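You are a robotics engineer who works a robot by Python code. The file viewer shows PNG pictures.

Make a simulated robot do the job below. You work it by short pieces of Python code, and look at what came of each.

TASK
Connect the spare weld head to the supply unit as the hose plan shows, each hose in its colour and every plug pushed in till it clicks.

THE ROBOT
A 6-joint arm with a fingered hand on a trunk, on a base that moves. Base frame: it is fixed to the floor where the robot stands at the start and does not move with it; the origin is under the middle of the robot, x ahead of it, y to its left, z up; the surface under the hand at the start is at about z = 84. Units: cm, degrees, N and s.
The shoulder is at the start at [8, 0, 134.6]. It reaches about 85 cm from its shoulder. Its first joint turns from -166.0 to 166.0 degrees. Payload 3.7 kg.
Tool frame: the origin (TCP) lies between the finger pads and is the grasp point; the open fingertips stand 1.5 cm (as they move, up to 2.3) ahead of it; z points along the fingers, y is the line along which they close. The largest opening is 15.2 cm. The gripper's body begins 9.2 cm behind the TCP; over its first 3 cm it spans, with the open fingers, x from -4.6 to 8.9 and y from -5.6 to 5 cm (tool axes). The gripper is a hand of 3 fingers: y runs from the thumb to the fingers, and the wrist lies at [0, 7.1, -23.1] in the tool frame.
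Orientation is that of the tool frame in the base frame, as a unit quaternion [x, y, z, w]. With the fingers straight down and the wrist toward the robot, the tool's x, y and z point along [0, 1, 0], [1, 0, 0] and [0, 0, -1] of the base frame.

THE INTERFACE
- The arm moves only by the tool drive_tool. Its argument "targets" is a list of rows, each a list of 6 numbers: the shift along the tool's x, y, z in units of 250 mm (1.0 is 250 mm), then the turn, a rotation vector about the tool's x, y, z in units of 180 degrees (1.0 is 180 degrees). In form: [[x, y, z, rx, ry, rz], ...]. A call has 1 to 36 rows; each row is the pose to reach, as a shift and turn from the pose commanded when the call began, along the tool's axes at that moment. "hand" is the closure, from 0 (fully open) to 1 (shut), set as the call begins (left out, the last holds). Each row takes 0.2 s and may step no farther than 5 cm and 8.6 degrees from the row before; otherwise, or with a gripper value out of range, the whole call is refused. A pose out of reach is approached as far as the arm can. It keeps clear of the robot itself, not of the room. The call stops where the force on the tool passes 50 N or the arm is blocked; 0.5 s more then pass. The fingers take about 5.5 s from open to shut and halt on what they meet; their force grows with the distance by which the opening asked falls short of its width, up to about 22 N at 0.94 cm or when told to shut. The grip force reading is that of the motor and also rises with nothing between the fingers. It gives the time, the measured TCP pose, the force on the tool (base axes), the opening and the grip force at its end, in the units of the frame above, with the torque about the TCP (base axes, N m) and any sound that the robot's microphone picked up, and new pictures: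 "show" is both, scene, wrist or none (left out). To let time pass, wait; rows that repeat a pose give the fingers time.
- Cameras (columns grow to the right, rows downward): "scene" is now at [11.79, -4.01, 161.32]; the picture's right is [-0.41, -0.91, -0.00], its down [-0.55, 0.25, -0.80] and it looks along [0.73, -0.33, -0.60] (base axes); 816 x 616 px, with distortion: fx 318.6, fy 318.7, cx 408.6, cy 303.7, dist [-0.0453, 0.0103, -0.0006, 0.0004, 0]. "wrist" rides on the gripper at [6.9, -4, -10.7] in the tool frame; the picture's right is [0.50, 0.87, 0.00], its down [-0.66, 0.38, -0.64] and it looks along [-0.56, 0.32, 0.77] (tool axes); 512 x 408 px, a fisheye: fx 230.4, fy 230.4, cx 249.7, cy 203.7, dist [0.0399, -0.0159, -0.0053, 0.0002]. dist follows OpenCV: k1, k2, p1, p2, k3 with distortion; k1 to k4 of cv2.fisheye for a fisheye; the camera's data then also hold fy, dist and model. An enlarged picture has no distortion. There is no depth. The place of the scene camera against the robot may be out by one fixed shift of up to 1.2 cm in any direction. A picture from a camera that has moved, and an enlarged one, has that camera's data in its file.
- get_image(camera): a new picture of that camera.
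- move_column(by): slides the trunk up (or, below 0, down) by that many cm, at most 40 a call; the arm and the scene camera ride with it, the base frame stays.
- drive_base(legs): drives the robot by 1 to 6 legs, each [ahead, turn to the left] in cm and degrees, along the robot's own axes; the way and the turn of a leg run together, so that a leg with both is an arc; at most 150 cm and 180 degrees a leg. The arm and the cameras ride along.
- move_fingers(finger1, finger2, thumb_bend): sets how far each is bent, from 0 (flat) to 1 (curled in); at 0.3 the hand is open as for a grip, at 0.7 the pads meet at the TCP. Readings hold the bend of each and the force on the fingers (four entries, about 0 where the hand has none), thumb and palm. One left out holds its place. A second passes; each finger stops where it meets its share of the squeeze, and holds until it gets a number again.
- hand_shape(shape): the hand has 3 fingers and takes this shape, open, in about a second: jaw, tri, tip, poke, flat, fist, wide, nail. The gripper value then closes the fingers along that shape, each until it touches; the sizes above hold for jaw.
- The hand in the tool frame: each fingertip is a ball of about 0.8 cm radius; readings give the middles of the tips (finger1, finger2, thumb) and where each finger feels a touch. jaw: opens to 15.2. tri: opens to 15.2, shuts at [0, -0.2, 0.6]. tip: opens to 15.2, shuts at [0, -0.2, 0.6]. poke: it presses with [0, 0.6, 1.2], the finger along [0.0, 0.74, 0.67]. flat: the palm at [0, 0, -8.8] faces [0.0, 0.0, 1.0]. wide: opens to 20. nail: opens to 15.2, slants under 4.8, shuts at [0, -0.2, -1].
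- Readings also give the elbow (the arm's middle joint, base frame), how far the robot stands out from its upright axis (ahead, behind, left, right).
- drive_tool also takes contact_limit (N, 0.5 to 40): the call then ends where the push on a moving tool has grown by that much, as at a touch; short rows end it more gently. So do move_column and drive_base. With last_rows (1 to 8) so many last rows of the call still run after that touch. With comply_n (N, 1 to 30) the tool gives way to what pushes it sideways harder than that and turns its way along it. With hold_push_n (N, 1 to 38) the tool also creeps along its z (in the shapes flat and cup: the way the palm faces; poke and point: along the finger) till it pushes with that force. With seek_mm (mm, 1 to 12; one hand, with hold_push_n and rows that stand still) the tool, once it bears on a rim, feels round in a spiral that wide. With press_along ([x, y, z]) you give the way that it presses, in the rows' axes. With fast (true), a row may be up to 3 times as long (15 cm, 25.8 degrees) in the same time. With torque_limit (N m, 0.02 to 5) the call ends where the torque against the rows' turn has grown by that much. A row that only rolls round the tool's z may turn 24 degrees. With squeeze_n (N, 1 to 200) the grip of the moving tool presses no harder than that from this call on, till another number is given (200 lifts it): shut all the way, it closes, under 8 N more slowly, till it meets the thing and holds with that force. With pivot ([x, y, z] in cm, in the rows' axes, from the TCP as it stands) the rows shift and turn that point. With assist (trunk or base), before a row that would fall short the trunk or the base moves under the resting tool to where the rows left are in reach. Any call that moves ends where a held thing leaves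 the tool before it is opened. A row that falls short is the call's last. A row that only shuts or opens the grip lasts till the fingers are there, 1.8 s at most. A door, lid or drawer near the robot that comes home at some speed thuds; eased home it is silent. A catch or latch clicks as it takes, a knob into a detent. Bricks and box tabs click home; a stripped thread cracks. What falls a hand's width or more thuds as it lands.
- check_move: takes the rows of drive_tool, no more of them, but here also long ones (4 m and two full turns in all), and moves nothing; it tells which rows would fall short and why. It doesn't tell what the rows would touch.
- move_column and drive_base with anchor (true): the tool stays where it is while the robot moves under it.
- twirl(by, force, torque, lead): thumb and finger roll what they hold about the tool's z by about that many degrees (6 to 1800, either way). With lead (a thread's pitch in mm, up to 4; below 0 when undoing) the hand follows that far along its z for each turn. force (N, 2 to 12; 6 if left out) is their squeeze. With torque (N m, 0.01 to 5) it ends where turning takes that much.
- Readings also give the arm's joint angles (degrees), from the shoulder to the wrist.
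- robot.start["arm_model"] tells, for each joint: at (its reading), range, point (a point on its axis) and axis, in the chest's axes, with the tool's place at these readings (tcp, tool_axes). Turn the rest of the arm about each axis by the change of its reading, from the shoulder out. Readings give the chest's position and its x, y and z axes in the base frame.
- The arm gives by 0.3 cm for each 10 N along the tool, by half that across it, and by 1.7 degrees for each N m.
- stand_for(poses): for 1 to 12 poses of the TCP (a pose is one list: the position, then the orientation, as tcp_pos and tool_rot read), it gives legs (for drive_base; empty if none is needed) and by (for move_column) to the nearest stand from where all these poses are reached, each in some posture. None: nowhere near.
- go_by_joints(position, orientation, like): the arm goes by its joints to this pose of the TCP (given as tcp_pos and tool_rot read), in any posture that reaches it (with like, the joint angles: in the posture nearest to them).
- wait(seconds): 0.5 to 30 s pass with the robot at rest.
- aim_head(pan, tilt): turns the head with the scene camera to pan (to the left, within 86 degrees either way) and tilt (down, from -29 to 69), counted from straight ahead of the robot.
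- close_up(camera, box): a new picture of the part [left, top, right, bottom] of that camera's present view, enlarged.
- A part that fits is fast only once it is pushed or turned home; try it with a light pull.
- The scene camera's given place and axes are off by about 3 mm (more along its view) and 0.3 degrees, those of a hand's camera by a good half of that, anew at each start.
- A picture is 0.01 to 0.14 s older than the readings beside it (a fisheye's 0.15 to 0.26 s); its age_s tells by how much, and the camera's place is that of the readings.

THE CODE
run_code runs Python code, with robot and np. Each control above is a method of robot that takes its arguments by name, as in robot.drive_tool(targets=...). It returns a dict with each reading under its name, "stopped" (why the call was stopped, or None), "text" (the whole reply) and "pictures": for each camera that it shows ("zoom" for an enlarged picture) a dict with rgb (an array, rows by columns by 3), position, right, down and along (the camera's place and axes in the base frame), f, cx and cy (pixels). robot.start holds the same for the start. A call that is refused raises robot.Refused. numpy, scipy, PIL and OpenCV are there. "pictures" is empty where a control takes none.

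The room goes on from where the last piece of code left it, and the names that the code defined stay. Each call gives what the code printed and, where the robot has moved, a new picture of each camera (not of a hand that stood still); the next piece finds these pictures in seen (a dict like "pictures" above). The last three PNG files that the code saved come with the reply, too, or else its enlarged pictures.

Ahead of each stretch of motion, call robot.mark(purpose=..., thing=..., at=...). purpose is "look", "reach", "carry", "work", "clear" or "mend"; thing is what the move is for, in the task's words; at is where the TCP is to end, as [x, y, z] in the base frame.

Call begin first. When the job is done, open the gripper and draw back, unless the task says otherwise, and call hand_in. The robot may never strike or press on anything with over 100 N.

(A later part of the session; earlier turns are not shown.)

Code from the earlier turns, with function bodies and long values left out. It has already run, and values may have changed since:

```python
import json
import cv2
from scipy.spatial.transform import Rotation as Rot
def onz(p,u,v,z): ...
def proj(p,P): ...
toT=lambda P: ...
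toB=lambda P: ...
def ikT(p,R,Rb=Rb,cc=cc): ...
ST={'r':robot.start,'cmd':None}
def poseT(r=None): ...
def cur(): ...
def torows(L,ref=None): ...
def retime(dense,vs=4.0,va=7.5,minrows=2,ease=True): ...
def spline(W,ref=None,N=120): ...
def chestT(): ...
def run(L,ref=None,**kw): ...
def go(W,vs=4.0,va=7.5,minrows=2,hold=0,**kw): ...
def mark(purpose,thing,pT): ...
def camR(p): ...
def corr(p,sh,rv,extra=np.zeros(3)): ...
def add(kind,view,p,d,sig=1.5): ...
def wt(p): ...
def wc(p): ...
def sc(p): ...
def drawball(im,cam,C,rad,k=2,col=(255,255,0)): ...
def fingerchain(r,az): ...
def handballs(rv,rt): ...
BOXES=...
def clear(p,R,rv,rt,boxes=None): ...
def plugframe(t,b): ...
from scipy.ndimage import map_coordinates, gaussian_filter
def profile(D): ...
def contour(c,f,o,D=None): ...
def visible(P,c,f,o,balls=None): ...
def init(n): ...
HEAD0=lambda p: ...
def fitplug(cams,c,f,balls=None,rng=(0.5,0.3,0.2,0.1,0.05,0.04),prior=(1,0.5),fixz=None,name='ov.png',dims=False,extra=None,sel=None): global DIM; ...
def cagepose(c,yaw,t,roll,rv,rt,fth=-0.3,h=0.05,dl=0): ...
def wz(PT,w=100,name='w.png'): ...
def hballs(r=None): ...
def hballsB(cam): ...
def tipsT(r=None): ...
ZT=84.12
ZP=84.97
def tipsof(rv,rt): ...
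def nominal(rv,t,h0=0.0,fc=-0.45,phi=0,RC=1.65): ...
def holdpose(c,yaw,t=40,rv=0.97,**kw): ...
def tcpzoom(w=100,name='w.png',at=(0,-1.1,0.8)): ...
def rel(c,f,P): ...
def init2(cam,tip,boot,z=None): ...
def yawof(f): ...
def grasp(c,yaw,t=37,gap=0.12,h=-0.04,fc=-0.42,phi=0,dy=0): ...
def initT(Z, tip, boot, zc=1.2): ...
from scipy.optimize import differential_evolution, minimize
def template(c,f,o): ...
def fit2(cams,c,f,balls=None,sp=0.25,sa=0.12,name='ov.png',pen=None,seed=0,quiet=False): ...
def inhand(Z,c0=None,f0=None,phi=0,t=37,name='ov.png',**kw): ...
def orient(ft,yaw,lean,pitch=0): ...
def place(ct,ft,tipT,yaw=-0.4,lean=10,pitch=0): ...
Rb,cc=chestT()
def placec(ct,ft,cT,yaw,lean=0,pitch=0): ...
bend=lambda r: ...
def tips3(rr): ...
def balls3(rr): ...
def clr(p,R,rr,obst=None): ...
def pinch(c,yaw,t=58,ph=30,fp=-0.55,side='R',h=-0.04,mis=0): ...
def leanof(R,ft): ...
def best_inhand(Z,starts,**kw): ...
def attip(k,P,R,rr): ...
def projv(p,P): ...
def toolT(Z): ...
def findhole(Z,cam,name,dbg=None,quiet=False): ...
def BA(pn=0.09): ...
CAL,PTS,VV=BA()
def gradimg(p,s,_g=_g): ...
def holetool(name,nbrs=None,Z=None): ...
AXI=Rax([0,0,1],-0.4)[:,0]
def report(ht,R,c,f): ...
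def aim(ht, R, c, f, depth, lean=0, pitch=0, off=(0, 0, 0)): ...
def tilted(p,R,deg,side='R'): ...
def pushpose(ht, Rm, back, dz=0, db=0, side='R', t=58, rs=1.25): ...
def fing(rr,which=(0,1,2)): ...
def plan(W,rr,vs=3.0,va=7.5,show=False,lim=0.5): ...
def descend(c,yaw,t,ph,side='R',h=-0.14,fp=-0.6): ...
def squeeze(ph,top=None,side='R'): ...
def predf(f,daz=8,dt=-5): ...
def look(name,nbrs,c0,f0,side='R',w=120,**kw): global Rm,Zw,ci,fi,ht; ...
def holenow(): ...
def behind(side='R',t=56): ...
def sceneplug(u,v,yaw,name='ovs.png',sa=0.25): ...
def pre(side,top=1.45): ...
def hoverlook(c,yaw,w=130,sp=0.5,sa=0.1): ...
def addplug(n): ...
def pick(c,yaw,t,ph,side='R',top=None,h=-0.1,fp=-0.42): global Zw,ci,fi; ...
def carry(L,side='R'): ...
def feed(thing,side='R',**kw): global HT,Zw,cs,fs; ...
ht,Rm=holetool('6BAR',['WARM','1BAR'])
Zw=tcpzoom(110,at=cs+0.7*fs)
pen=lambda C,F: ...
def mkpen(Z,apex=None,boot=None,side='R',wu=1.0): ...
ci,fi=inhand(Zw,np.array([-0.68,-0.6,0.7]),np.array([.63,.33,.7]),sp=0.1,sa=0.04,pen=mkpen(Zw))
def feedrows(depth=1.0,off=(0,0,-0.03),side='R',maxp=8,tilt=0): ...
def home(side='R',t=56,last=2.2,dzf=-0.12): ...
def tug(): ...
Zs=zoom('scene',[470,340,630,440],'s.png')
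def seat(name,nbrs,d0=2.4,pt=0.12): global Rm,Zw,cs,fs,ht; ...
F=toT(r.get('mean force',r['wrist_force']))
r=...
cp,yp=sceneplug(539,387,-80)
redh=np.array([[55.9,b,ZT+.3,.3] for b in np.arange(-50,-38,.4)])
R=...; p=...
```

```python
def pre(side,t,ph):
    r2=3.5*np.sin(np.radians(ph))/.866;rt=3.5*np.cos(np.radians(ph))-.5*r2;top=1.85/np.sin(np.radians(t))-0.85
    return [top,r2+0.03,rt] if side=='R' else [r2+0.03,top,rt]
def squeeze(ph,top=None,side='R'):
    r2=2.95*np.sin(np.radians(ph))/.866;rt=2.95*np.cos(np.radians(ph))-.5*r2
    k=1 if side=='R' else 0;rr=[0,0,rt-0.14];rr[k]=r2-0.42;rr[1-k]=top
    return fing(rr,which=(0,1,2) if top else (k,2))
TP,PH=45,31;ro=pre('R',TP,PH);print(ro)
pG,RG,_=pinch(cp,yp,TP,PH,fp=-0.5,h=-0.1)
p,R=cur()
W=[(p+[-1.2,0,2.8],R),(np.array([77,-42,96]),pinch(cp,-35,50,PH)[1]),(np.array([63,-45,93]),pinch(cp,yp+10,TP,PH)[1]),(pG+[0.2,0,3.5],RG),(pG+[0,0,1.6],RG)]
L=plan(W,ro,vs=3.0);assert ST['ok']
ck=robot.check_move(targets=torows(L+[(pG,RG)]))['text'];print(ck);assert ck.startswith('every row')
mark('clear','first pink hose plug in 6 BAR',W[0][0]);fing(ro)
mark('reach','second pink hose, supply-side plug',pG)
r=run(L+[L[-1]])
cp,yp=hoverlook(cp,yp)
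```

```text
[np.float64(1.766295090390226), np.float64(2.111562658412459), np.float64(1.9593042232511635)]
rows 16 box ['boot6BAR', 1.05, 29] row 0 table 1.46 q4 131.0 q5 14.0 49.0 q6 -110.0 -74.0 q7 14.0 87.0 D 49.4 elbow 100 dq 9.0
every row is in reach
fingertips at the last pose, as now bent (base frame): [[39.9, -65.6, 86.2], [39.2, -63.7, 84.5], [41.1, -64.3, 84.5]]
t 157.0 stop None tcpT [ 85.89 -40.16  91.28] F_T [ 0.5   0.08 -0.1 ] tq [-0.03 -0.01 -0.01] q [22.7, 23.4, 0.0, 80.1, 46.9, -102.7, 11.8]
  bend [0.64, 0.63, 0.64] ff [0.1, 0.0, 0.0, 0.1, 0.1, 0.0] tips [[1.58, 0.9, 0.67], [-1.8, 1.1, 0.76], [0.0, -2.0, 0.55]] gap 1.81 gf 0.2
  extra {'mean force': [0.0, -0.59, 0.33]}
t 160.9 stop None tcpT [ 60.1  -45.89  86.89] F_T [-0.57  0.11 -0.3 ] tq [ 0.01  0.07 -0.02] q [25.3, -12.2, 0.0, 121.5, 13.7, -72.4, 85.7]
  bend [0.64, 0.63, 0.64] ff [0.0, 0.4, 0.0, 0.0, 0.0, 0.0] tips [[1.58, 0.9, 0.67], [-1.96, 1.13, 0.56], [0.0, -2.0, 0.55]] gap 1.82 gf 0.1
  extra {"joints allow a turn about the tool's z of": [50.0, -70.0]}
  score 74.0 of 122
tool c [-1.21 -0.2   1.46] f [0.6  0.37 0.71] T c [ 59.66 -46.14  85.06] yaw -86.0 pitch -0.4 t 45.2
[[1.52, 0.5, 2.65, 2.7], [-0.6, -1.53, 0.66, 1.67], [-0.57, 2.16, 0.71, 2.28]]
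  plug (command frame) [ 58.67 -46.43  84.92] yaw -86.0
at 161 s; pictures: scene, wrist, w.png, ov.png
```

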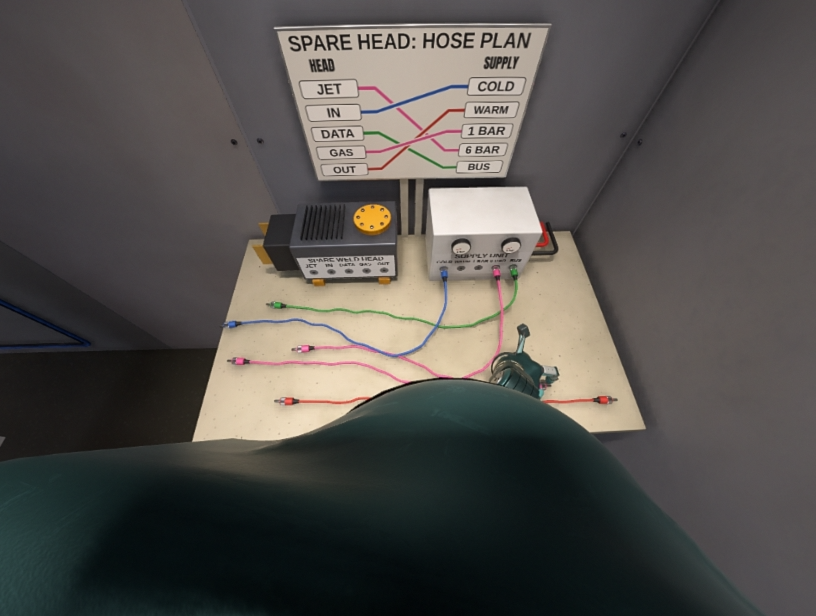

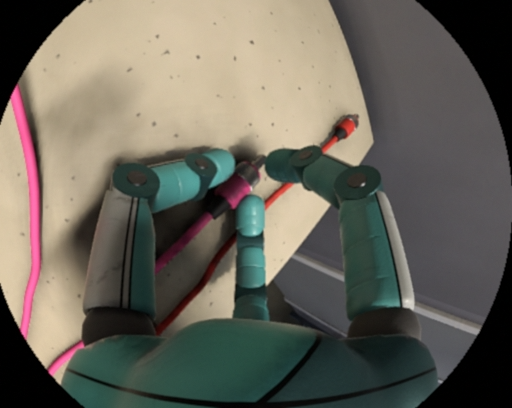

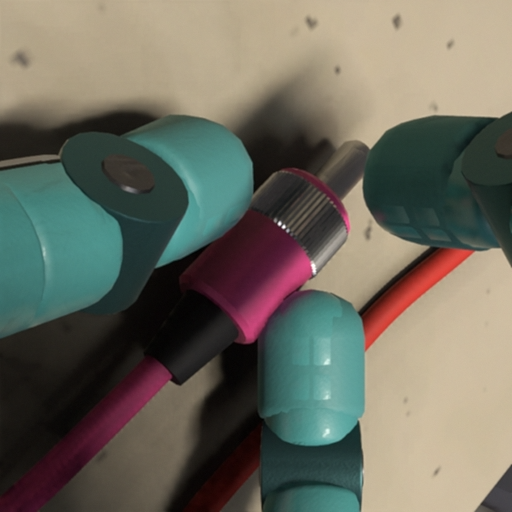

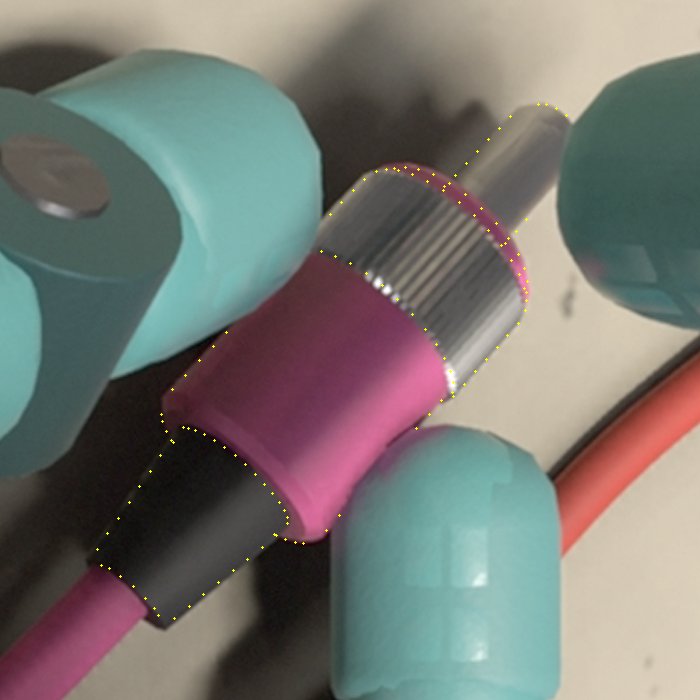

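```python
print(ST['r']['text']);print(cur()[0],ikT(*cur(),*chestT()),ikT(*poseT(),*chestT()))
for t in (45,43,41):
    p,R,_=pinch(np.array([59.62,-46.17,ZP]),-86,t,31,fp=-0.42,h=-0.1)
    print(t,ikT(p,R,*chestT()),robot.check_move(targets=torows([(p,R)]))['text'][:200])
Rb,cc=chestT()
for dz in (2,4,6): print(dz,ikT(pG,RG,Rb,cc+[0,0,dz]))
```

```text
time: 160.9
tcp_pos: [40.33, -63.96, 86.89]
tool_rot: [0.732, -0.564, 0.139, 0.355]
wrist_force: [-0.5, 0.3, -0.3]
ft_torque: [0.03, 0.06, -0.02]
finger_gap: 1.82
gripper_force: 0.1
shape: fingers
bend: [0.64, 0.63, 0.64]
finger forces: [0.0, 0.4, 0.0, 0.0, 0.0, 0.0]
fingertips: [[1.58, 0.9, 0.67], [-1.96, 1.13, 0.56], [0.0, -2.0, 0.55]]
joint angles: [25.3, -12.2, 0.0, 121.5, 13.7, -72.4, 85.7]
elbow: [28.08, -25.24, 100.86]
joints allow a turn about the tool's z of: [50.0, -70.0]
trunk travel left (down, up): [-70.6, 13.4]
robot x, y, heading: [23.09, -23.6, -40.7]
stands out: [46.0, 26.8, 30.4, 30.4]
chest position: [23.39, -23.86, 134.62]
chest axes: [[0.757, -0.6534, 0.0001], [0.6534, 0.757, 0.0], [-0.0001, 0.0001, 1.0]]
head pan, tilt: [18.1, 59.0]
[ 59.58 -45.8   87.58] (array([ 26.04, -13.  ,   0.  , 123.46,  13.91, -73.79,  85.24]), np.float64(35.41715346881458)) (array([ 25.32, -12.43,   0.  , 121.54,  13.62, -72.42,  85.68]), np.float64(36.21932128570285))
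45 (array([ 26.08, -13.17,   0.  , 120.07,  14.09, -70.29,  84.48]), np.float64(36.825843653748606)) every row is in reach
fingertips at the last pose, as now bent (base frame): [[39.9, -65.8, 86.2], [38.6, -63.2, 84.3], [42.1, -64.3, 84.2]]
43 (array([ 27.24, -12.09,   0.  , 120.17,  15.64, -73.12,  84.48]), np.float64(36.78501946680284)) every row is in reach
fingertips at the last pose, as now bent (base frame): [[39.9, -65.9, 86.1], [38.6, -63.2, 84.3], [42.1, -64.3, 84.2]]
41 (array([ 28.36, -10.97,   0.  , 120.16,  17.13, -75.89,  84.59]), np.float64(36.79069082655364)) every row is in reach
fingertips at the last pose, as now bent (base frame): [[39.9, -66.0, 86.1], [38.6, -63.2, 84.3], [42.1, -64.3, 84.3]]
2 (array([ 26.04, -13.96,   0.  , 116.34,  14.64, -65.96,  83.12]), np.float64(38.34243094588006))
4 (array([ 26.04, -14.11,   0.  , 112.12,  15.19, -61.73,  81.87]), np.float64(40.015155953150085))
6 (array([ 26.04, -14.01,   0.  , 107.69,  15.87, -57.57,  80.52]), np.float64(41.71670410219706))
at 161 s; pictures: scene, wrist
```

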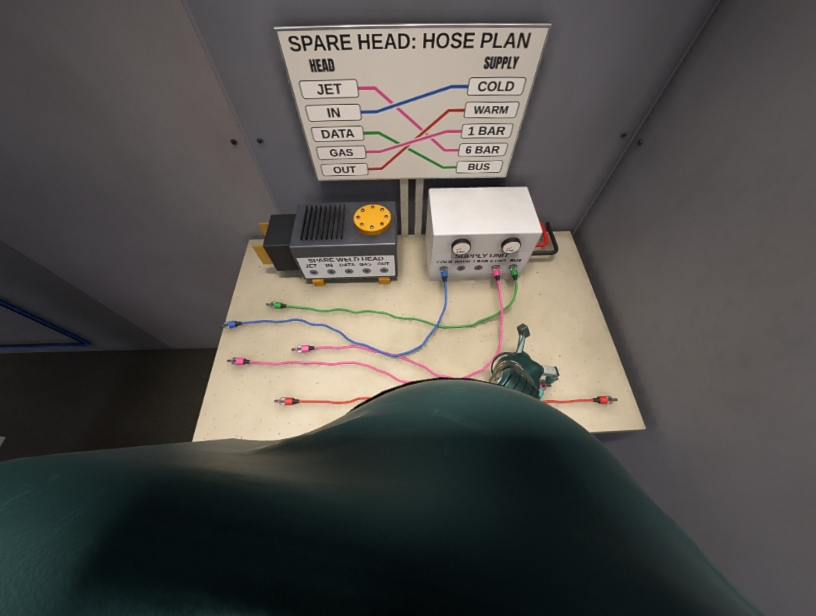

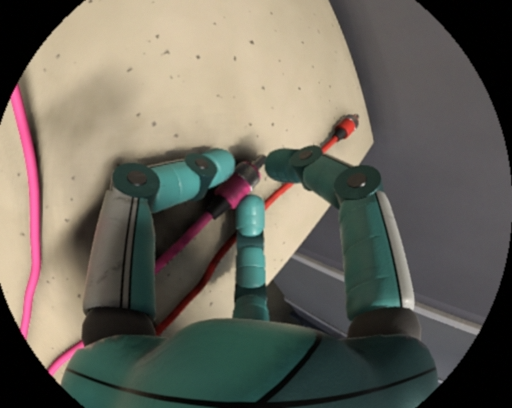

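```python
import re
def sync():
    txt=robot.check_move(targets=[[0.,0,0,0,0,0]])['text'];T=toT(np.array(json.loads(re.search(r'\[\[.*\]\]',txt).group(0))))
    R=cur()[1];Rq=poseT()[1]
    if np.degrees(Rot.from_matrix(R.T@Rq).magnitude())>0.9: R=Rq
    p=(T-np.array(ST['r']['fingertips'])@R.T).mean(0);print('  sync',p-cur()[0],'to measured',p-poseT()[0]);ST['cmd']=(p,R)
sync()
cp,yp=hoverlook(np.array([59.62,-46.17,ZP]),-86,sp=0.2)
def descend(c,yaw,t,ph,side='R',h=-0.14,fp=-0.6):
    pG,RG,_=pinch(c,yaw,t,ph,fp=fp,h=h,side=side)
    L=retime(spline([(pG+[0,0,0.75],RG)]),0.6,4)+[(pG+[0,0,z],RG) for z in (0.35,0.1,0,0)]
    return run(L)
assert pick(cp,yp,TP,PH,h=-0.05,fp=-0.5)
fe=predf(fi,5,-4);rr_=[1.8,1.7,1.7];p,R=cur()
W=[(p+[0.1,0,1.8],R),placec(ci,fi,[63,-44,91],-62,0),placec(ci,fi,[72,-39.5,93.5],-42,3),placec(ci,fe,[80.5,-36.5,92.5],-15,5),place(ci,fe,PTS['1BAR']+[-2.5,0,0.4],lean=6,pitch=4),place(ci,fe,PTS['1BAR']+[-1.0,0,0],lean=6,pitch=4)]
L=plan(W,rr_,vs=2.2,va=6);assert ST['ok']
mark('carry','second pink hose plug to 1 BAR',W[-1][0]);carry(L)
look('1BAR',['WARM','1BAR'],ci,fe)
```

```text
sync [ 0.53 -0.05 -0.59] to measured [0.02 0.05 0.1 ]
  score 73.5 of 123
tool c [-1.24 -0.18  1.5 ] f [0.61 0.36 0.7 ] T c [ 59.63 -46.16  85.01] yaw -85.6 pitch 0.4 t 44.5
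[[1.54, 0.52, 2.68, 2.73], [-0.62, -1.49, 0.71, 1.65], [-0.56, 2.2, 0.77, 2.33]]
  plug (command frame) [ 59.54 -46.21  84.92] yaw -85.6
t 162.3 stop None tcpT [ 59.6  -45.82  86.16] F_T [0.27 0.42 3.6 ] tq [ 0.03 -0.02  0.04] q [26.7, -13.1, 0.0, 120.4, 15.0, -70.9, 83.4]
  bend [0.64, 0.63, 0.64] ff [0.1, 0.1, 0.1, 0.1, 2.4, 0.1] tips [[1.58, 0.9, 0.67], [-1.72, 1.14, 0.57], [0.03, -1.84, 0.6]] gap 1.74 gf 1.3
  extra {'touch': [None, None, [-0.46, -2.1, 1.44]], "joints allow a turn about the tool's z of": [50.0, -70.0]}
t 163.6 stop None tcpT [ 59.53 -45.92  85.94] F_T [ 0.43 -0.59  1.  ] tq [-0.01 -0.01  0.02] q [26.8, -13.1, 0.0, 120.3, 15.0, -71.0, 83.4]
  bend [0.64, 0.65, 0.64] ff [0.0, 3.1, 0.0, 0.0, 4.4, 0.1] tips [[1.58, 0.9, 0.67], [-1.35, 0.87, 0.66], [-0.07, -1.76, 0.55]] gap 1.61 gf 3.7
  extra {'mean force': [0.22, 0.48, 2.42], 'touch': [None, [-1.1, 0.2, 0.69], [-0.44, -1.46, 0.92]]}
  score 65.2 of 108
tool c [-0.25 -0.41  0.81] f [0.61 0.32 0.73] T c [ 59.78 -46.17  85.07] yaw -82.8 pitch -1.8 t 46.5
[[1.43, -0.25, 1.72, 1.74], [-0.38, -1.65, -0.11, 1.65], [-0.5, 1.27, -0.21, 1.29]]
rows 21 box ['boot6BAR', 1.04, 26] row 20 table 0.85 q4 131.0 q5 14.0 36.0 q6 -112.0 -72.0 q7 22.0 85.0 D 47.7 elbow 100 dq 7.0
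t 168.4 stop None tcpT [ 86.13 -35.74  90.68] F_T [ 0.05  0.44 -0.3 ] tq [ 0.   -0.01 -0.01] q [13.3, 20.9, 0.0, 89.8, 35.9, -106.0, 21.4]
  bend [0.64, 0.65, 0.67] ff [0.0, 4.5, 0.0, 0.1, 4.6, 0.0] tips [[1.58, 0.9, 0.67], [-1.35, 0.87, 0.66], [0.01, -1.7, 0.71]] gap 1.58 gf 4.0
  extra {'touch': [None, [-1.18, 0.29, 0.69], [-0.29, -1.24, 0.71]], "joints allow a turn about the tool's z of": [140.0, -190.0]}
  hole WARM [ 90.32 -31.12  90.37] offset [ 0.   -0.09  0.19] r 0.37 score 1.13
  hole 1BAR [ 90.29 -35.64  90.38] offset [ 0.   -0.01  0.2 ] r 0.37 score 1.16
  hole shift [ 0.13 -0.13  0.06] res [-0.  -0.5 -0.2  0.5]
  score 59.0 of 106
tool c [-0.19 -0.36  0.79] f [0.6  0.41 0.69] T c [ 86.46 -35.62  89.86] yaw -2.0 pitch 3.3 t 43.4
[[1.5, 0.07, 1.58, 1.58], [-0.27, -1.68, 0.04, 1.68], [-0.48, 1.19, -0.44, 1.26]]
  tip-hole (a,b,z) [-1.03 -0.02 -0.06] yaw -2.0 pitch 3.3
at 168 s; pictures: scene, wrist, hz.png, w.png, ov.png
```

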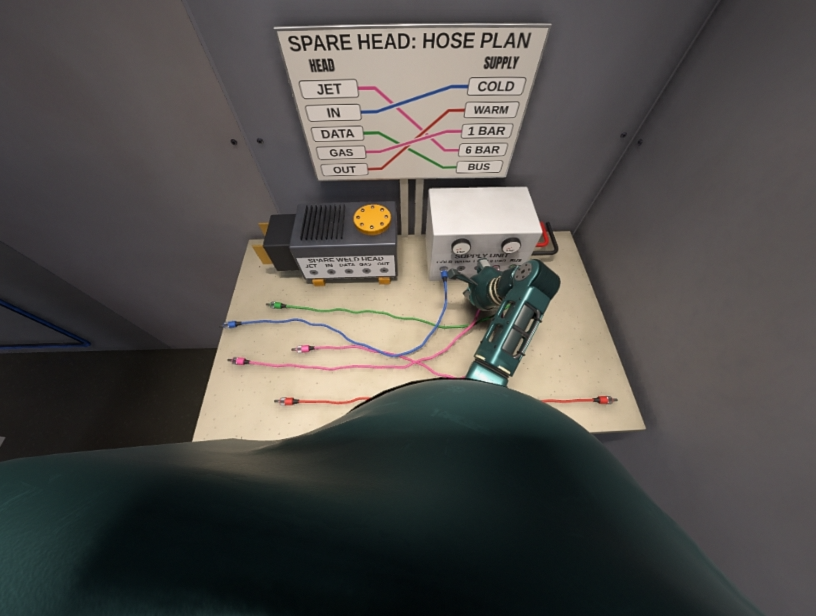

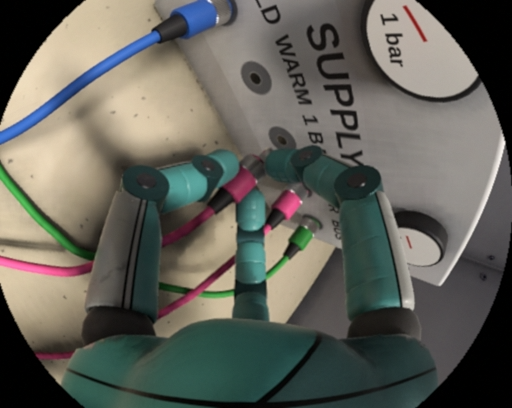

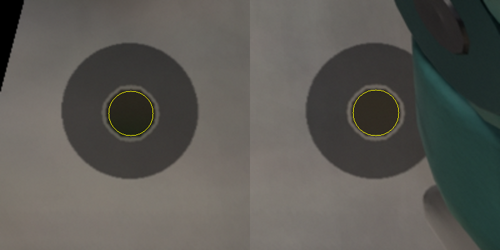

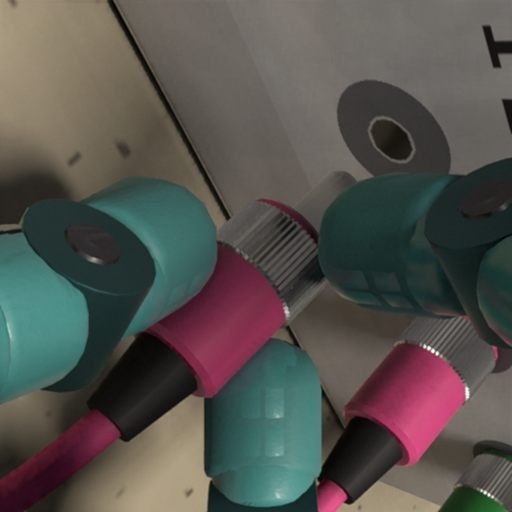

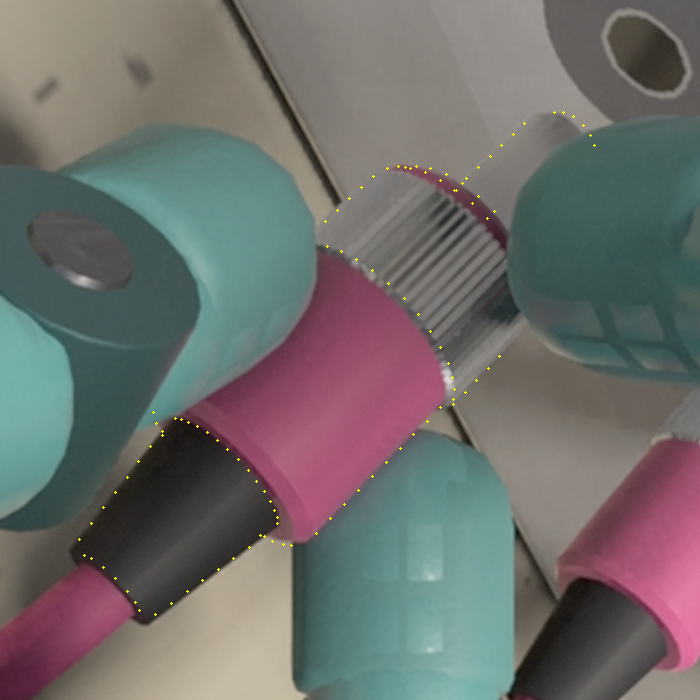

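```python
def home(side='R',t=56,last=2.15,dzf=0.13):
    B=Rm@(cs-2.42*fs-ht);print('  boot',B);dist=np.linalg.norm(B)
    pp=lambda b,z,y=0:pushpose(ht,Rm,b,dz=z,db=y,side=side,t=t)
    P0_=pp(-B[0],B[2]-0.08,B[1]);L=[];yf=0.08 if side=='R' else -0.08
    n=max(2,int(np.ceil(abs(dzf-B[2])/0.25)))
    for k in range(1,n+1):
        s=k/n;z=(B[2]-.08)*(1-s)+dzf*s;d=dist-0.45*s;L.append(pp(np.sqrt(d*d-z*z),z,B[1]*(1-s)+yf*s))
    L+=[pp(b,dzf,yf) for b in np.linspace(dist-0.45,last,int((dist-0.45-last)/0.22)+2)[1:]];L+=[L[-1]]
    if np.linalg.norm(P0_[0]-cur()[0])>0.17: go([P0_],vs=0.4,hold=1)
    k=1 if side=='R' else 0;fing([1.02]*3,which=(k,2))
    tcpzoom(120,at=(0.3,0.1,2.2),name='w0.png')
    r=run(L,contact_limit=30);tcpzoom(120,at=(0.3,0.1,2.2),name='w1.png')
    if r['stopped']: sync()
    return r
def behind(side='R',t=56):
    T=np.linalg.norm(np.array(ST['r']['fingertips'])[:,:2],axis=1);k=1 if side=='R' else 0
    rr=[0,0,T[2]+0.38];rr[k]=T[k]+0.45;rr[1-k]=max(1.6,min(T[1-k],1.8))
    fing(rr)
    h,R=holenow();p0,R0=cur()
    return go([(p0-1.3*AXI+[0,0,-0.05],R0),pushpose(h,R,4.8,dz=-0.52,side=side,t=t)],vs=0.8,va=5,hold=1)
def feed(thing,side='R',**kw):
    global HT,Zw,cs,fs
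    L=feedrows(side=side,**kw);mark('work',thing,L[-1][0]);p0,R0=cur();HT=(p0+R0@ht,R0@Rm.T)
    r=run(L,contact_limit=8)
    if r['stopped']: sync()
    h,R=holenow();Zw=tcpzoom(120,at=ci+0.5*fi,name='w0.png');F=-toT(r['wrist_force'])[0]
    h=h+0.06*F*R[0]
    cs,fs=inhand(Zw,ci-0.15*fi,(fi+R[0])/2,sp=0.2,sa=0.08,pen=mkpen(Zw,side=side),name='ov0.png');e=report(h,R,cs,fs)
    return e[0]>0.38 and np.hypot(e[1],e[2])<0.35
if feed('second pink hose plug into 1 BAR',depth=0.98,off=(0,0,0),tilt=9):
    behind();e=seat('1BAR',['WARM'])
    if e[0]>0.3:
        r=home()
        if r.get('heard'): tug()
```

```text
t 171.0 stop None tcpT [ 87.56 -35.68  91.18] F_T [-5.99  0.33 -0.2 ] tq [0.   0.11 0.01] q [15.0, 19.8, 0.0, 87.1, 40.2, -99.3, 12.5]
  bend [0.64, 0.66, 0.67] ff [0.0, 4.6, 0.1, 0.0, 5.3, 0.0] tips [[1.58, 0.9, 0.67], [-1.35, 0.87, 0.66], [-0.03, -1.73, 0.76]] gap 1.61 gf 4.8
  extra {'touch': [None, [-1.12, 0.31, 0.7], [-0.32, -1.1, 0.65]], "joints allow a turn about the tool's z of": [150.0, -180.0]}
  score 68.4 of 121
tool c [-0.58 -0.51  0.8 ] f [0.51 0.32 0.8 ] T c [ 87.78 -35.65  90.09] yaw 1.9 pitch 2.4 t 52.8
[[1.45, 0.15, 2.12, 2.13], [-0.07, -1.56, 0.3, 1.59], [-0.14, 1.31, -0.25, 1.33]]
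  tip-hole (a,b,z) [ 0.36  0.01 -0.11] yaw 2.1 pitch 2.7
at 171 s; pictures: scene, wrist, w0.png, ov0.png
```

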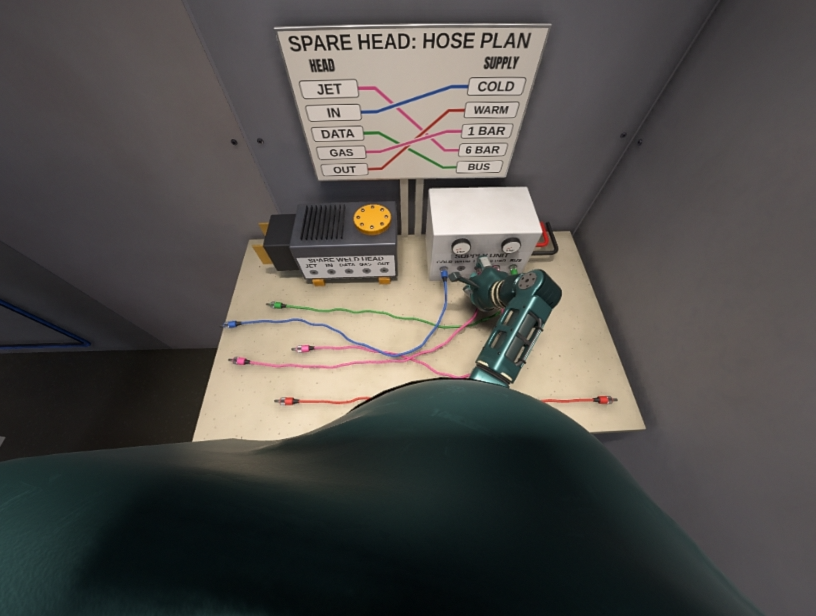

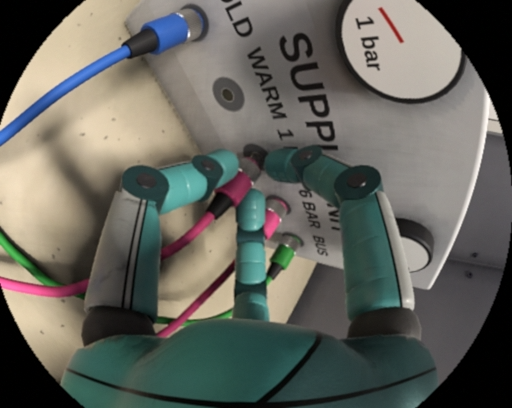

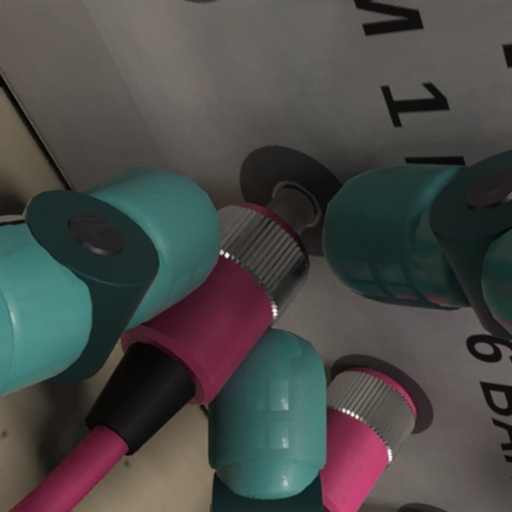

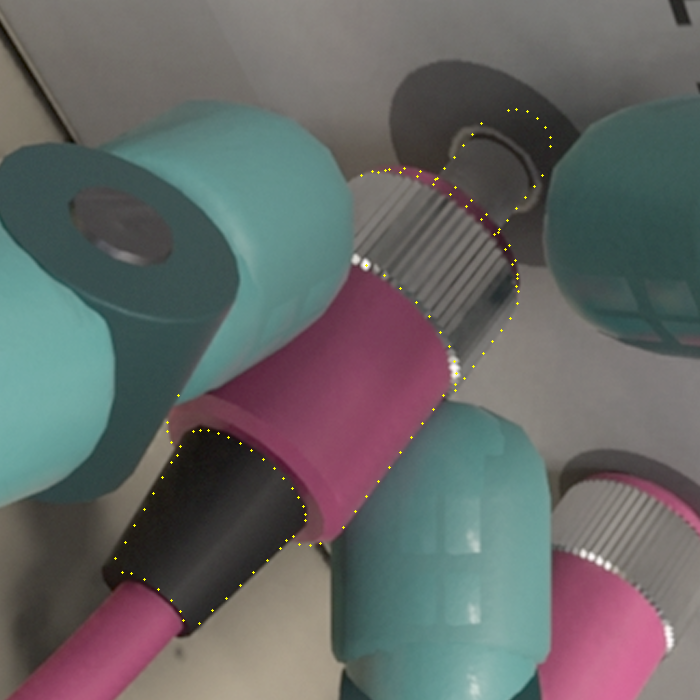

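```python
behind();e=seat('1BAR',['WARM','1BAR'])
if e[0]>0.3:
    r=home()
    if r.get('heard'): tug()
```

```text
t 172.3 stop None tcpT [ 87.84 -35.83  91.23] F_T [0.06 0.13 1.  ] tq [ 0.06 -0.01  0.  ] q [14.9, 20.0, 0.0, 86.9, 40.3, -99.0, 12.4]
  bend [0.64, 0.64, 0.62] ff [0.2, 0.0, 0.0, 0.0, 0.1, 0.0] tips [[1.7, 1.01, 0.63], [-1.8, 0.97, 0.62], [0.05, -2.49, 0.64]] gap 2.4 gf 0.0
  extra {'mean force': [-0.63, 0.63, 0.08]}
t 173.8 stop None tcpT [ 85.29 -35.63  90.75] F_T [0.01 0.54 0.2 ] tq [0.02 0.04 0.  ] q [18.6, 16.5, 0.0, 89.2, 46.8, -100.1, 15.2]
  bend [0.64, 0.63, 0.63] ff [0.1, 0.1, 0.0, 0.1, 0.0, 0.1] tips [[1.7, 1.01, 0.63], [-1.86, 1.05, 0.73], [-0.04, -2.2, 0.63]] gap 2.05 gf 0.2
  extra {"joints allow a turn about the tool's z of": [150.0, -190.0]}
  hole WARM [ 90.32 -31.19  90.11] offset [ 0.   -0.16 -0.07] r 0.38 score 1.14
  hole 1BAR [ 90.29 -35.84  89.98] offset [ 0.   -0.22 -0.2 ] r 0.4 score 0.72
  hole shift [-0.05 -0.15 -0.03] res [-0.  -0.2]
  score 67.4 of 122
tool c [0.75 0.37 2.71] f [0.57 0.32 0.76] T c [ 88.   -35.6   89.93] yaw -0.3 pitch 6.8 t 49.3
[[-0.83, -0.06, 2.22, 2.22], [-2.76, -1.88, -0.15, 1.89], [-2.85, 1.84, -0.15, 1.85]]
  tip-hole (a,b,z) [0.77 0.06 0.07] yaw -0.4 pitch 6.7
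  boot [-4.54  0.1  -0.56]
t 174.5 stop None tcpT [ 85.51 -35.48  90.39] F_T [ 0.74 -0.26 -0.1 ] tq [ 0.03 -0.02 -0.04] q [18.5, 16.8, 0.0, 87.9, 46.7, -99.7, 14.2]
  bend [0.64, 0.63, 0.63] ff [0.0, 0.0, 0.0, 0.1, 0.0, 0.1] tips [[1.7, 1.01, 0.63], [-1.86, 1.05, 0.73], [-0.04, -2.2, 0.63]] gap 2.05 gf 0.1
  extra {"joints allow a turn about the tool's z of": [150.0, -190.0]}
t 175.8 stop None tcpT [ 85.52 -35.48  90.38] F_T [-0.13  0.06 -0.3 ] tq [-0.02  0.02  0.02] q [18.5, 16.8, 0.0, 87.9, 46.7, -99.6, 14.2]
  bend [0.64, 0.67, 0.68] ff [0.0, 1.3, 0.0, 0.0, 1.1, 0.0] tips [[1.7, 1.01, 0.63], [-1.25, 0.68, 0.69], [-0.04, -1.36, 0.61]] gap 1.35 gf 1.3
  extra {'mean force': [-0.06, 0.1, 0.1], 'touch': [None, [-0.71, 0.16, 0.69], [-0.23, -0.55, 0.52]]}
t 178.9 stop None tcpT [ 86.94 -35.5   90.93] F_T [-19.89  -1.32  -2.7 ] tq [ 0.03  0.19 -0.15] q [16.8, 19.4, 0.0, 85.4, 46.1, -99.2, 16.4]
  bend [0.64, 0.67, 0.68] ff [0.0, 17.0, 0.0, 0.0, 3.0, 0.0] tips [[1.7, 1.01, 0.63], [-1.27, 0.67, 0.6], [0.06, -1.33, 0.65]] gap 1.42 gf 10.1
  extra {'touch': [None, [-0.93, 0.59, 1.03], [-0.04, -0.77, 1.02]], "joints allow a turn about the tool's z of": [140.0, -190.0], 'heard': 'snap'}
t 180.4 stop None tcpT [ 86.09 -35.58  91.14] F_T [ 0.83 -0.22  0.9 ] tq [-0.02 -0.02  0.  ] q [18.1, 18.1, 0.0, 87.6, 47.0, -100.2, 15.2]
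  bend [0.64, 0.66, 0.69] ff [0.0, 1.4, 0.1, 0.0, 1.5, 0.1] tips [[1.7, 1.01, 0.63], [-1.26, 0.67, 0.68], [-0.02, -1.22, 0.7]] gap 1.24 gf 1.2
  extra {'touch': [None, [-0.85, 0.1, 0.93], [-0.41, -0.56, 0.75]], "joints allow a turn about the tool's z of": [150.0, -190.0]}
at 180 s; pictures: scene, wrist, w0.png, w1.png, w2.png
```

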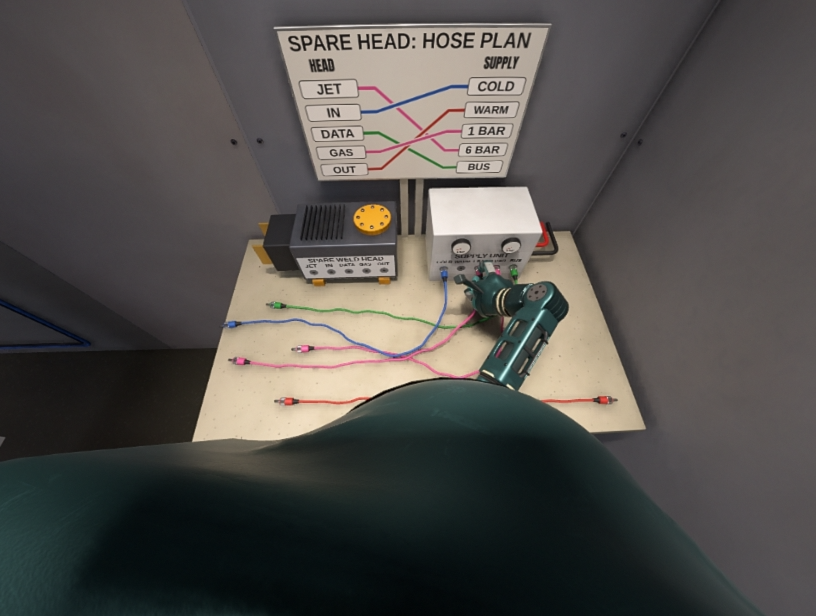

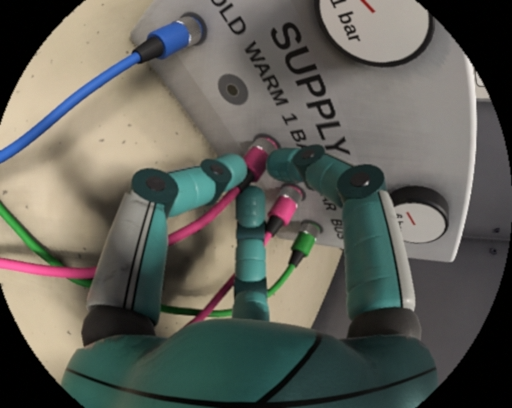

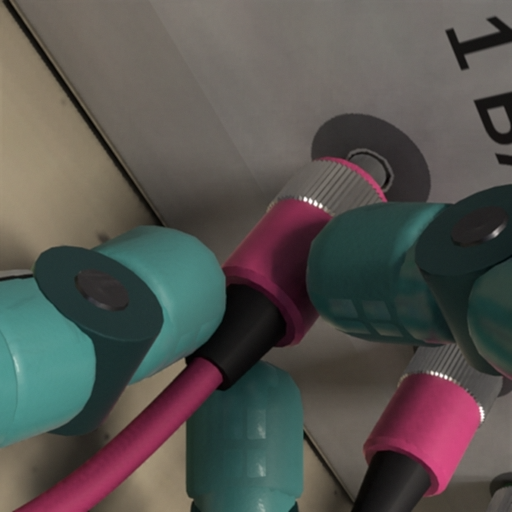

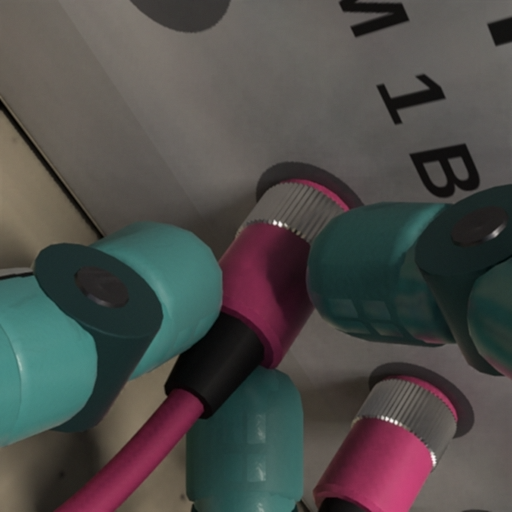

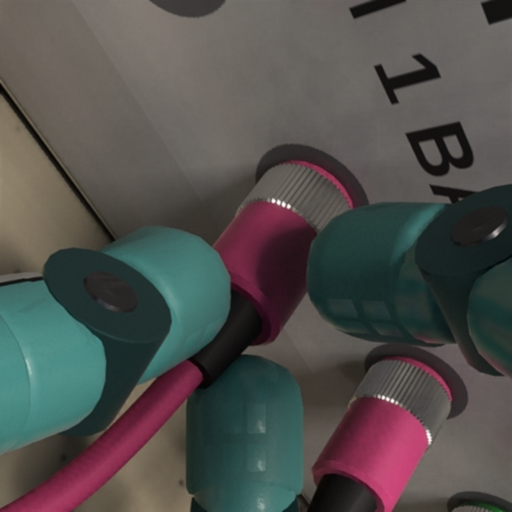

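```python
addplug('1BAR')
cp,yp=sceneplug(605,400,-92)
TP,PH=52,26;ro=pre('R',TP,PH);print(ro)
pG,RG,_=pinch(cp,yp,TP,PH,fp=-0.5,h=-0.1)
p,R=cur()
W=[(p+[-1.2,0,2.8],R),(np.array([77,-42,96]),pinch(cp,-35,TP,PH)[1]),(np.array([60,-57,92.5]),pinch(cp,yp+10,TP,PH)[1]),(pG+[0.2,0,3.5],RG),(pG+[0,0,1.6],RG)]
L=plan(W,ro,vs=3.0);assert ST['ok']
ck=robot.check_move(targets=torows(L+[(pG,RG)]))['text'];print(ck);assert ck.startswith('every row')
mark('clear','second pink hose plug in 1 BAR',W[0][0]);fing(ro)
mark('reach','red hose, supply-side plug',pG)
r=run(L+[L[-1]]);assert r['stopped'] is None
c2,y2=hoverlook(cp,yp,sp=0.3);assert np.linalg.norm(c2-cp)<0.45 and abs(y2-yp)<4
assert pick((2*c2+cp)/3,y2,TP,PH,h=-0.06,fp=-0.55)
fe=predf(fi,6,-5);rr_=[1.5,1.4,1.9];p,R=cur()
W=[(p+[0.1,0,1.8],R),placec(ci,fi,[61,-57,91],-68,0),placec(ci,fi,[72,-44,94],-42,3),placec(ci,fe,[80.5,-33,93.5],-14,3),place(ci,fe,PTS['WARM']+[-2.5,0,0.7],lean=3,pitch=4),place(ci,fe,PTS['WARM']+[-1.0,0,0],lean=3,pitch=4)]
L=plan(W,rr_,vs=2.4,va=6,lim=0.3);assert ST['ok']
mark('carry','red hose plug to WARM',W[-1][0]);carry(L)
look('WARM',['WARM'],ci,fe)
```

```text
score 101.2 of 142
[ 55.84 -60.41  84.97] -92.95909429962565
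[np.float64(1.4976836978842707), np.float64(1.801707868085186), np.float64(2.2599252280044917)]
rows 19 box ['boot1BAR', 0.35, 29] row 0 table 1.45 q4 122.0 q5 19.0 48.0 q6 -106.0 -64.0 q7 17.0 76.0 D 47.8 elbow 100 dq 7.0
Traceback (most recent call last):
  File "code85", line 8, in <module>
    L=plan(W,ro,vs=3.0);assert ST['ok']
                               ~~^^^^^^
AssertionError
at 180 s; pictures: s.png, ovs.png
```

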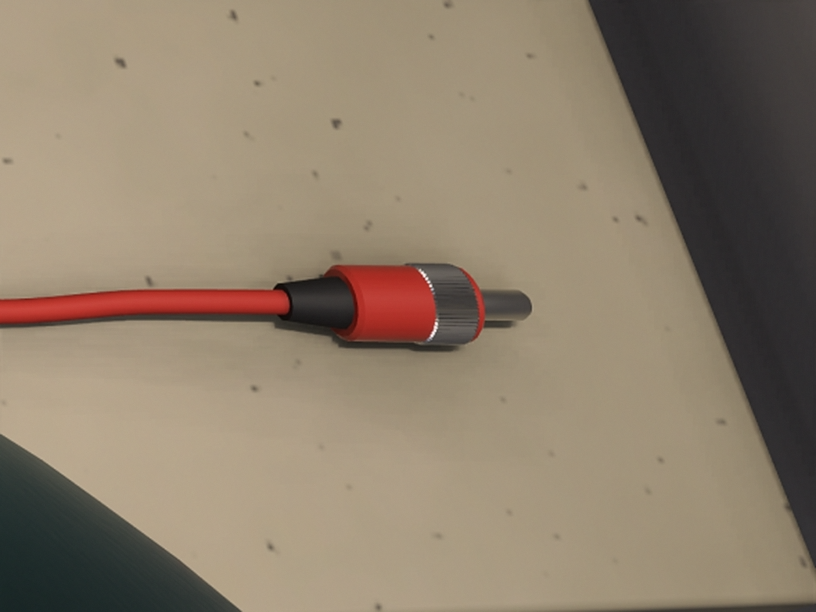

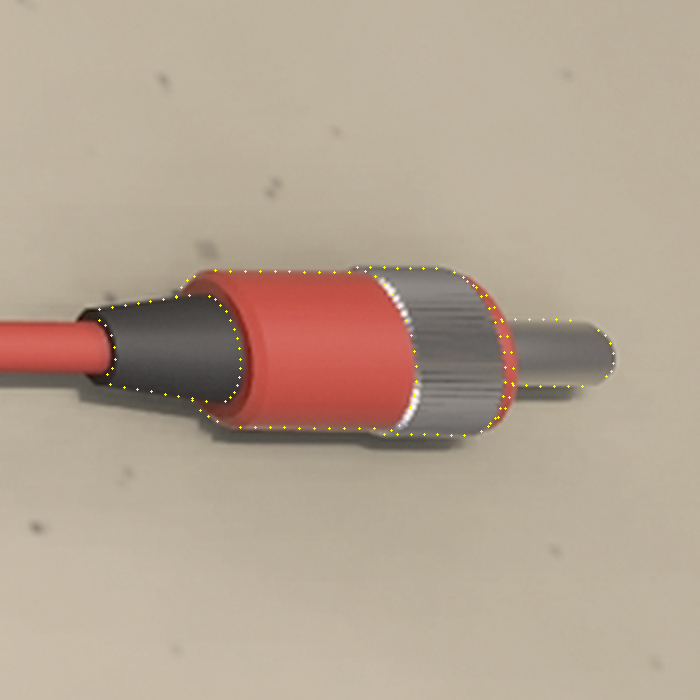

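```python
_fh=findhole
def findhole(Z,cam,name,dbg=None,quiet=False,_fh=_fh):
    if 'plug'+name not in BOXES and name!=ST.get('busy'): return _fh(Z,cam,name,dbg,quiet)
    P0=PTS[name].copy();n=200;g=np.linspace(-2,2,n);Bv,Zv=np.meshgrid(-g,-g)
    P=np.stack([np.full(n*n,P0[0]),P0[1]+Bv.ravel(),P0[2]+Zv.ravel()],1);uv=proj(cam,toB(P)).astype(np.float32)
    im=cv2.remap(np.asarray(Z['rgb']),uv[:,0].reshape(n,n),uv[:,1].reshape(n,n),cv2.INTER_CUBIC)
    I=im.astype(float);sat=(I.max(2)-I.min(2))/(I.max(2)+15);okm=cv2.erode(((sat<0.17)&(I.max(2)>8)).astype(np.uint8),np.ones((7,7),np.uint8))
    G=np.log(I.mean(2)+10);gx=gaussian_filter(G,1.5,order=(0,1))*okm;gy=gaussian_filter(G,1.5,order=(1,0))*okm
    th=np.linspace(0,2*np.pi,120,endpoint=False)
    def ring(x):
        u=x[0]+x[2]*np.cos(th);v=x[1]+x[2]*np.sin(th);a=map_coordinates(gx,[v,u],order=1);b=map_coordinates(gy,[v,u],order=1)
        d=np.maximum(a*np.cos(th)+b*np.sin(th)-2*np.abs(b*np.cos(th)-a*np.sin(th)),0);return -(d/(d+.05)).mean()+1e-3*(x[2]-55.5)**2
    st=min(([u,v,55.5] for u in range(74,127,2) for v in range(74,127,2)),key=ring)
    s=minimize(ring,st,method='Nelder-Mead',options=dict(xatol=.02,fatol=1e-5,initial_simplex=np.array(st)+np.r_[np.zeros((1,3)),np.eye(3)]));x=s.x
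    X=P0+[0,-(x[0]-99.5)*4/199-0.02,-(x[1]-99.5)*4/199-0.03]
    im=cv2.resize(im,None,fx=2,fy=2);cv2.circle(im,(int(x[0]*2+1),int(x[1]*2+1)),int(x[2]*2),(255,255,0),1);ST['him']=im;ST['hs']=-s.fun*5
    if not quiet: print('  ring',name,X,'offset',X-P0,'r',round(x[2]*4/199,2),'score',round(-s.fun,2))
    return proj(cam,toB(X))[0],X
L=plan(W,ro,vs=3.0,lim=0.2);assert ST['ok']
ck=robot.check_move(targets=torows(L+[(pG,RG)]))['text'];print(ck);assert ck.startswith('every row')
mark('clear','second pink hose plug in 1 BAR',W[0][0]);fing(ro)
mark('reach','red hose, supply-side plug',pG)
r=run(L+[L[-1]]);assert r['stopped'] is None
c2,y2=hoverlook(cp,yp,sp=0.3);assert np.linalg.norm(c2-cp)<0.45 and abs(y2-yp)<4
assert pick((2*c2+cp)/3,y2,TP,PH,h=-0.06,fp=-0.55)
fe=predf(fi,6,-5);rr_=[1.5,1.4,1.9];p,R=cur()
W=[(p+[0.1,0,1.8],R),placec(ci,fi,[61,-57,91],-68,0),placec(ci,fi,[72,-44,94],-42,3),placec(ci,fe,[80.5,-33,93.5],-14,3),place(ci,fe,PTS['WARM']+[-2.5,0,0.7],lean=3,pitch=4),place(ci,fe,PTS['WARM']+[-1.0,0,0],lean=3,pitch=4)]
L=plan(W,rr_,vs=2.4,va=6,lim=0.3);assert ST['ok']
mark('carry','red hose plug to WARM',W[-1][0]);carry(L)
look('WARM',['COLD','WARM'],ci,fe)
```

```text
rows 19 box ['boot1BAR', 0.35, 29] row 0 table 1.45 q4 122.0 q5 19.0 48.0 q6 -106.0 -64.0 q7 17.0 76.0 D 47.8 elbow 100 dq 7.0
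every row is in reach
fingertips at the last pose, as now bent (base frame): [[30.4, -77.1, 87.1], [30.1, -75.2, 84.9], [32.1, -76.2, 85.1]]
t 181.5 stop None tcpT [ 86.3  -35.6   91.16] F_T [-0.44  0.9  -0.4 ] tq [ 0.   -0.01  0.  ] q [18.0, 18.0, 0.0, 87.7, 47.0, -100.2, 15.4]
  bend [0.66, 0.64, 0.62] ff [0.0, 0.1, 0.0, 0.0, 0.1, 0.0] tips [[1.47, 0.78, 0.6], [-1.69, 0.97, 0.64], [-0.03, -2.23, 0.62]] gap 1.83 gf 0.0
  extra {'mean force': [0.12, -0.06, 0.12]}
t 185.7 stop None tcpT [ 55.46 -59.96  87.5 ] F_T [-0.75 -0.28  0.3 ] tq [-0.    0.04 -0.02] q [45.0, -0.6, 0.0, 106.4, 20.8, -64.2, 72.6]
  bend [0.66, 0.64, 0.63] ff [0.0, 0.0, 0.0, 0.0, 0.1, 0.0] tips [[1.47, 0.78, 0.6], [-1.69, 0.97, 0.64], [-0.05, -2.33, 0.74]] gap 1.91 gf 0.0
  extra {"joints allow a turn about the tool's z of": [50.0, -280.0]}
  score 75.7 of 115
tool c [-1.41 -1.12  2.09] f [0.55 0.28 0.79] T c [ 55.83 -60.53  84.83] yaw -93.2 pitch -0.1 t 52.0
[[0.94, -0.46, 3.61, 3.64], [-0.72, -2.02, 1.41, 2.46], [-0.64, 1.67, 1.38, 2.17]]
  plug (command frame) [ 55.97 -60.56  84.92] yaw -93.3
t 187.4 stop None tcpT [ 55.74 -60.02  86.08] F_T [-0.07  0.19  3.3 ] tq [0.03 0.02 0.02] q [44.3, -0.6, 0.0, 103.2, 20.5, -60.8, 72.5]
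  bend [0.66, 0.65, 0.61] ff [0.0, 1.7, 0.0, 0.0, 1.5, 0.0] tips [[1.47, 0.78, 0.6], [-1.61, 0.91, 0.52], [0.0, -2.44, 0.48]] gap 2.01 gf 1.2
  extra {'touch': [None, [-2.46, 0.74, 1.1], [-0.53, -2.53, 1.55]], "joints allow a turn about the tool's z of": [50.0, -280.0]}
t 188.7 stop None tcpT [ 55.68 -59.88  86.08] F_T [ 0.17 -0.47  1.  ] tq [-0.02 -0.06  0.  ] q [44.4, -0.7, 0.0, 103.3, 20.5, -60.9, 72.5]
  bend [0.66, 0.66, 0.65] ff [0.0, 2.0, 0.0, 0.0, 3.7, 0.0] tips [[1.47, 0.78, 0.6], [-1.29, 0.77, 0.73], [0.02, -1.96, 0.63]] gap 1.6 gf 2.9
  extra {'mean force': [0.47, 0.42, 2.39], 'touch': [None, [-0.96, 0.05, 0.68], [-0.38, -1.67, 1.01]]}
  score 69.9 of 117
tool c [-0.16 -0.53  1.14] f [0.58 0.21 0.79] T c [ 56.06 -60.56  85.08] yaw -89.6 pitch -0.4 t 52.0
[[0.79, -0.52, 1.94, 2.01], [-0.7, -1.62, -0.1, 1.63], [-0.6, 1.4, -0.05, 1.4]]
rows 24 box ['boot1BAR', 1.34, 27] row 23 table 0.95 q4 124.0 q5 20.0 44.0 q6 -107.0 -62.0 q7 28.0 74.0 D 46.0 elbow 100 dq 7.0
t 194.6 stop None tcpT [ 85.61 -31.39  91.06] F_T [ 0.08 -0.5  -0.8 ] tq [0.02 0.02 0.  ] q [11.4, 14.3, 0.0, 96.1, 43.8, -100.3, 27.8]
  bend [0.66, 0.67, 0.62] ff [0.1, 2.6, 0.0, 0.0, 2.7, 0.0] tips [[1.47, 0.78, 0.6], [-1.12, 0.57, 0.59], [0.04, -2.08, 0.49]] gap 1.75 gf 2.3
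  extra {'touch': [None, [-0.96, 0.02, 0.65], [-0.18, -1.45, 0.73]], "joints allow a turn about the tool's z of": [130.0, -200.0]}
  ring COLD [ 90.36 -26.51  89.97] offset [ 0.   -0.07 -0.22] r 1.13 score 0.47
  hole WARM [ 90.32 -31.14  89.97] offset [ 0.   -0.11 -0.21] r 0.38 score 1.17
  hole shift [-0.09 -0.05 -0.11] res [ 0.2 -0.3 -0.   0.2]
  score 74.9 of 123
tool c [-0.02 -0.69  1.02] f [0.67 0.16 0.72] T c [ 86.21 -30.83  90.14] yaw 8.1 pitch 3.7 t 46.4
[[0.93, -0.71, 1.79, 1.92], [-0.85, -1.51, 0.07, 1.51], [-0.57, 1.37, -0.13, 1.37]]
  tip-hole (a,b,z) [-1.04  0.71  0.16] yaw 8.1 pitch 3.6
at 195 s; pictures: scene, wrist, hz.png, w.png, ov.png
```

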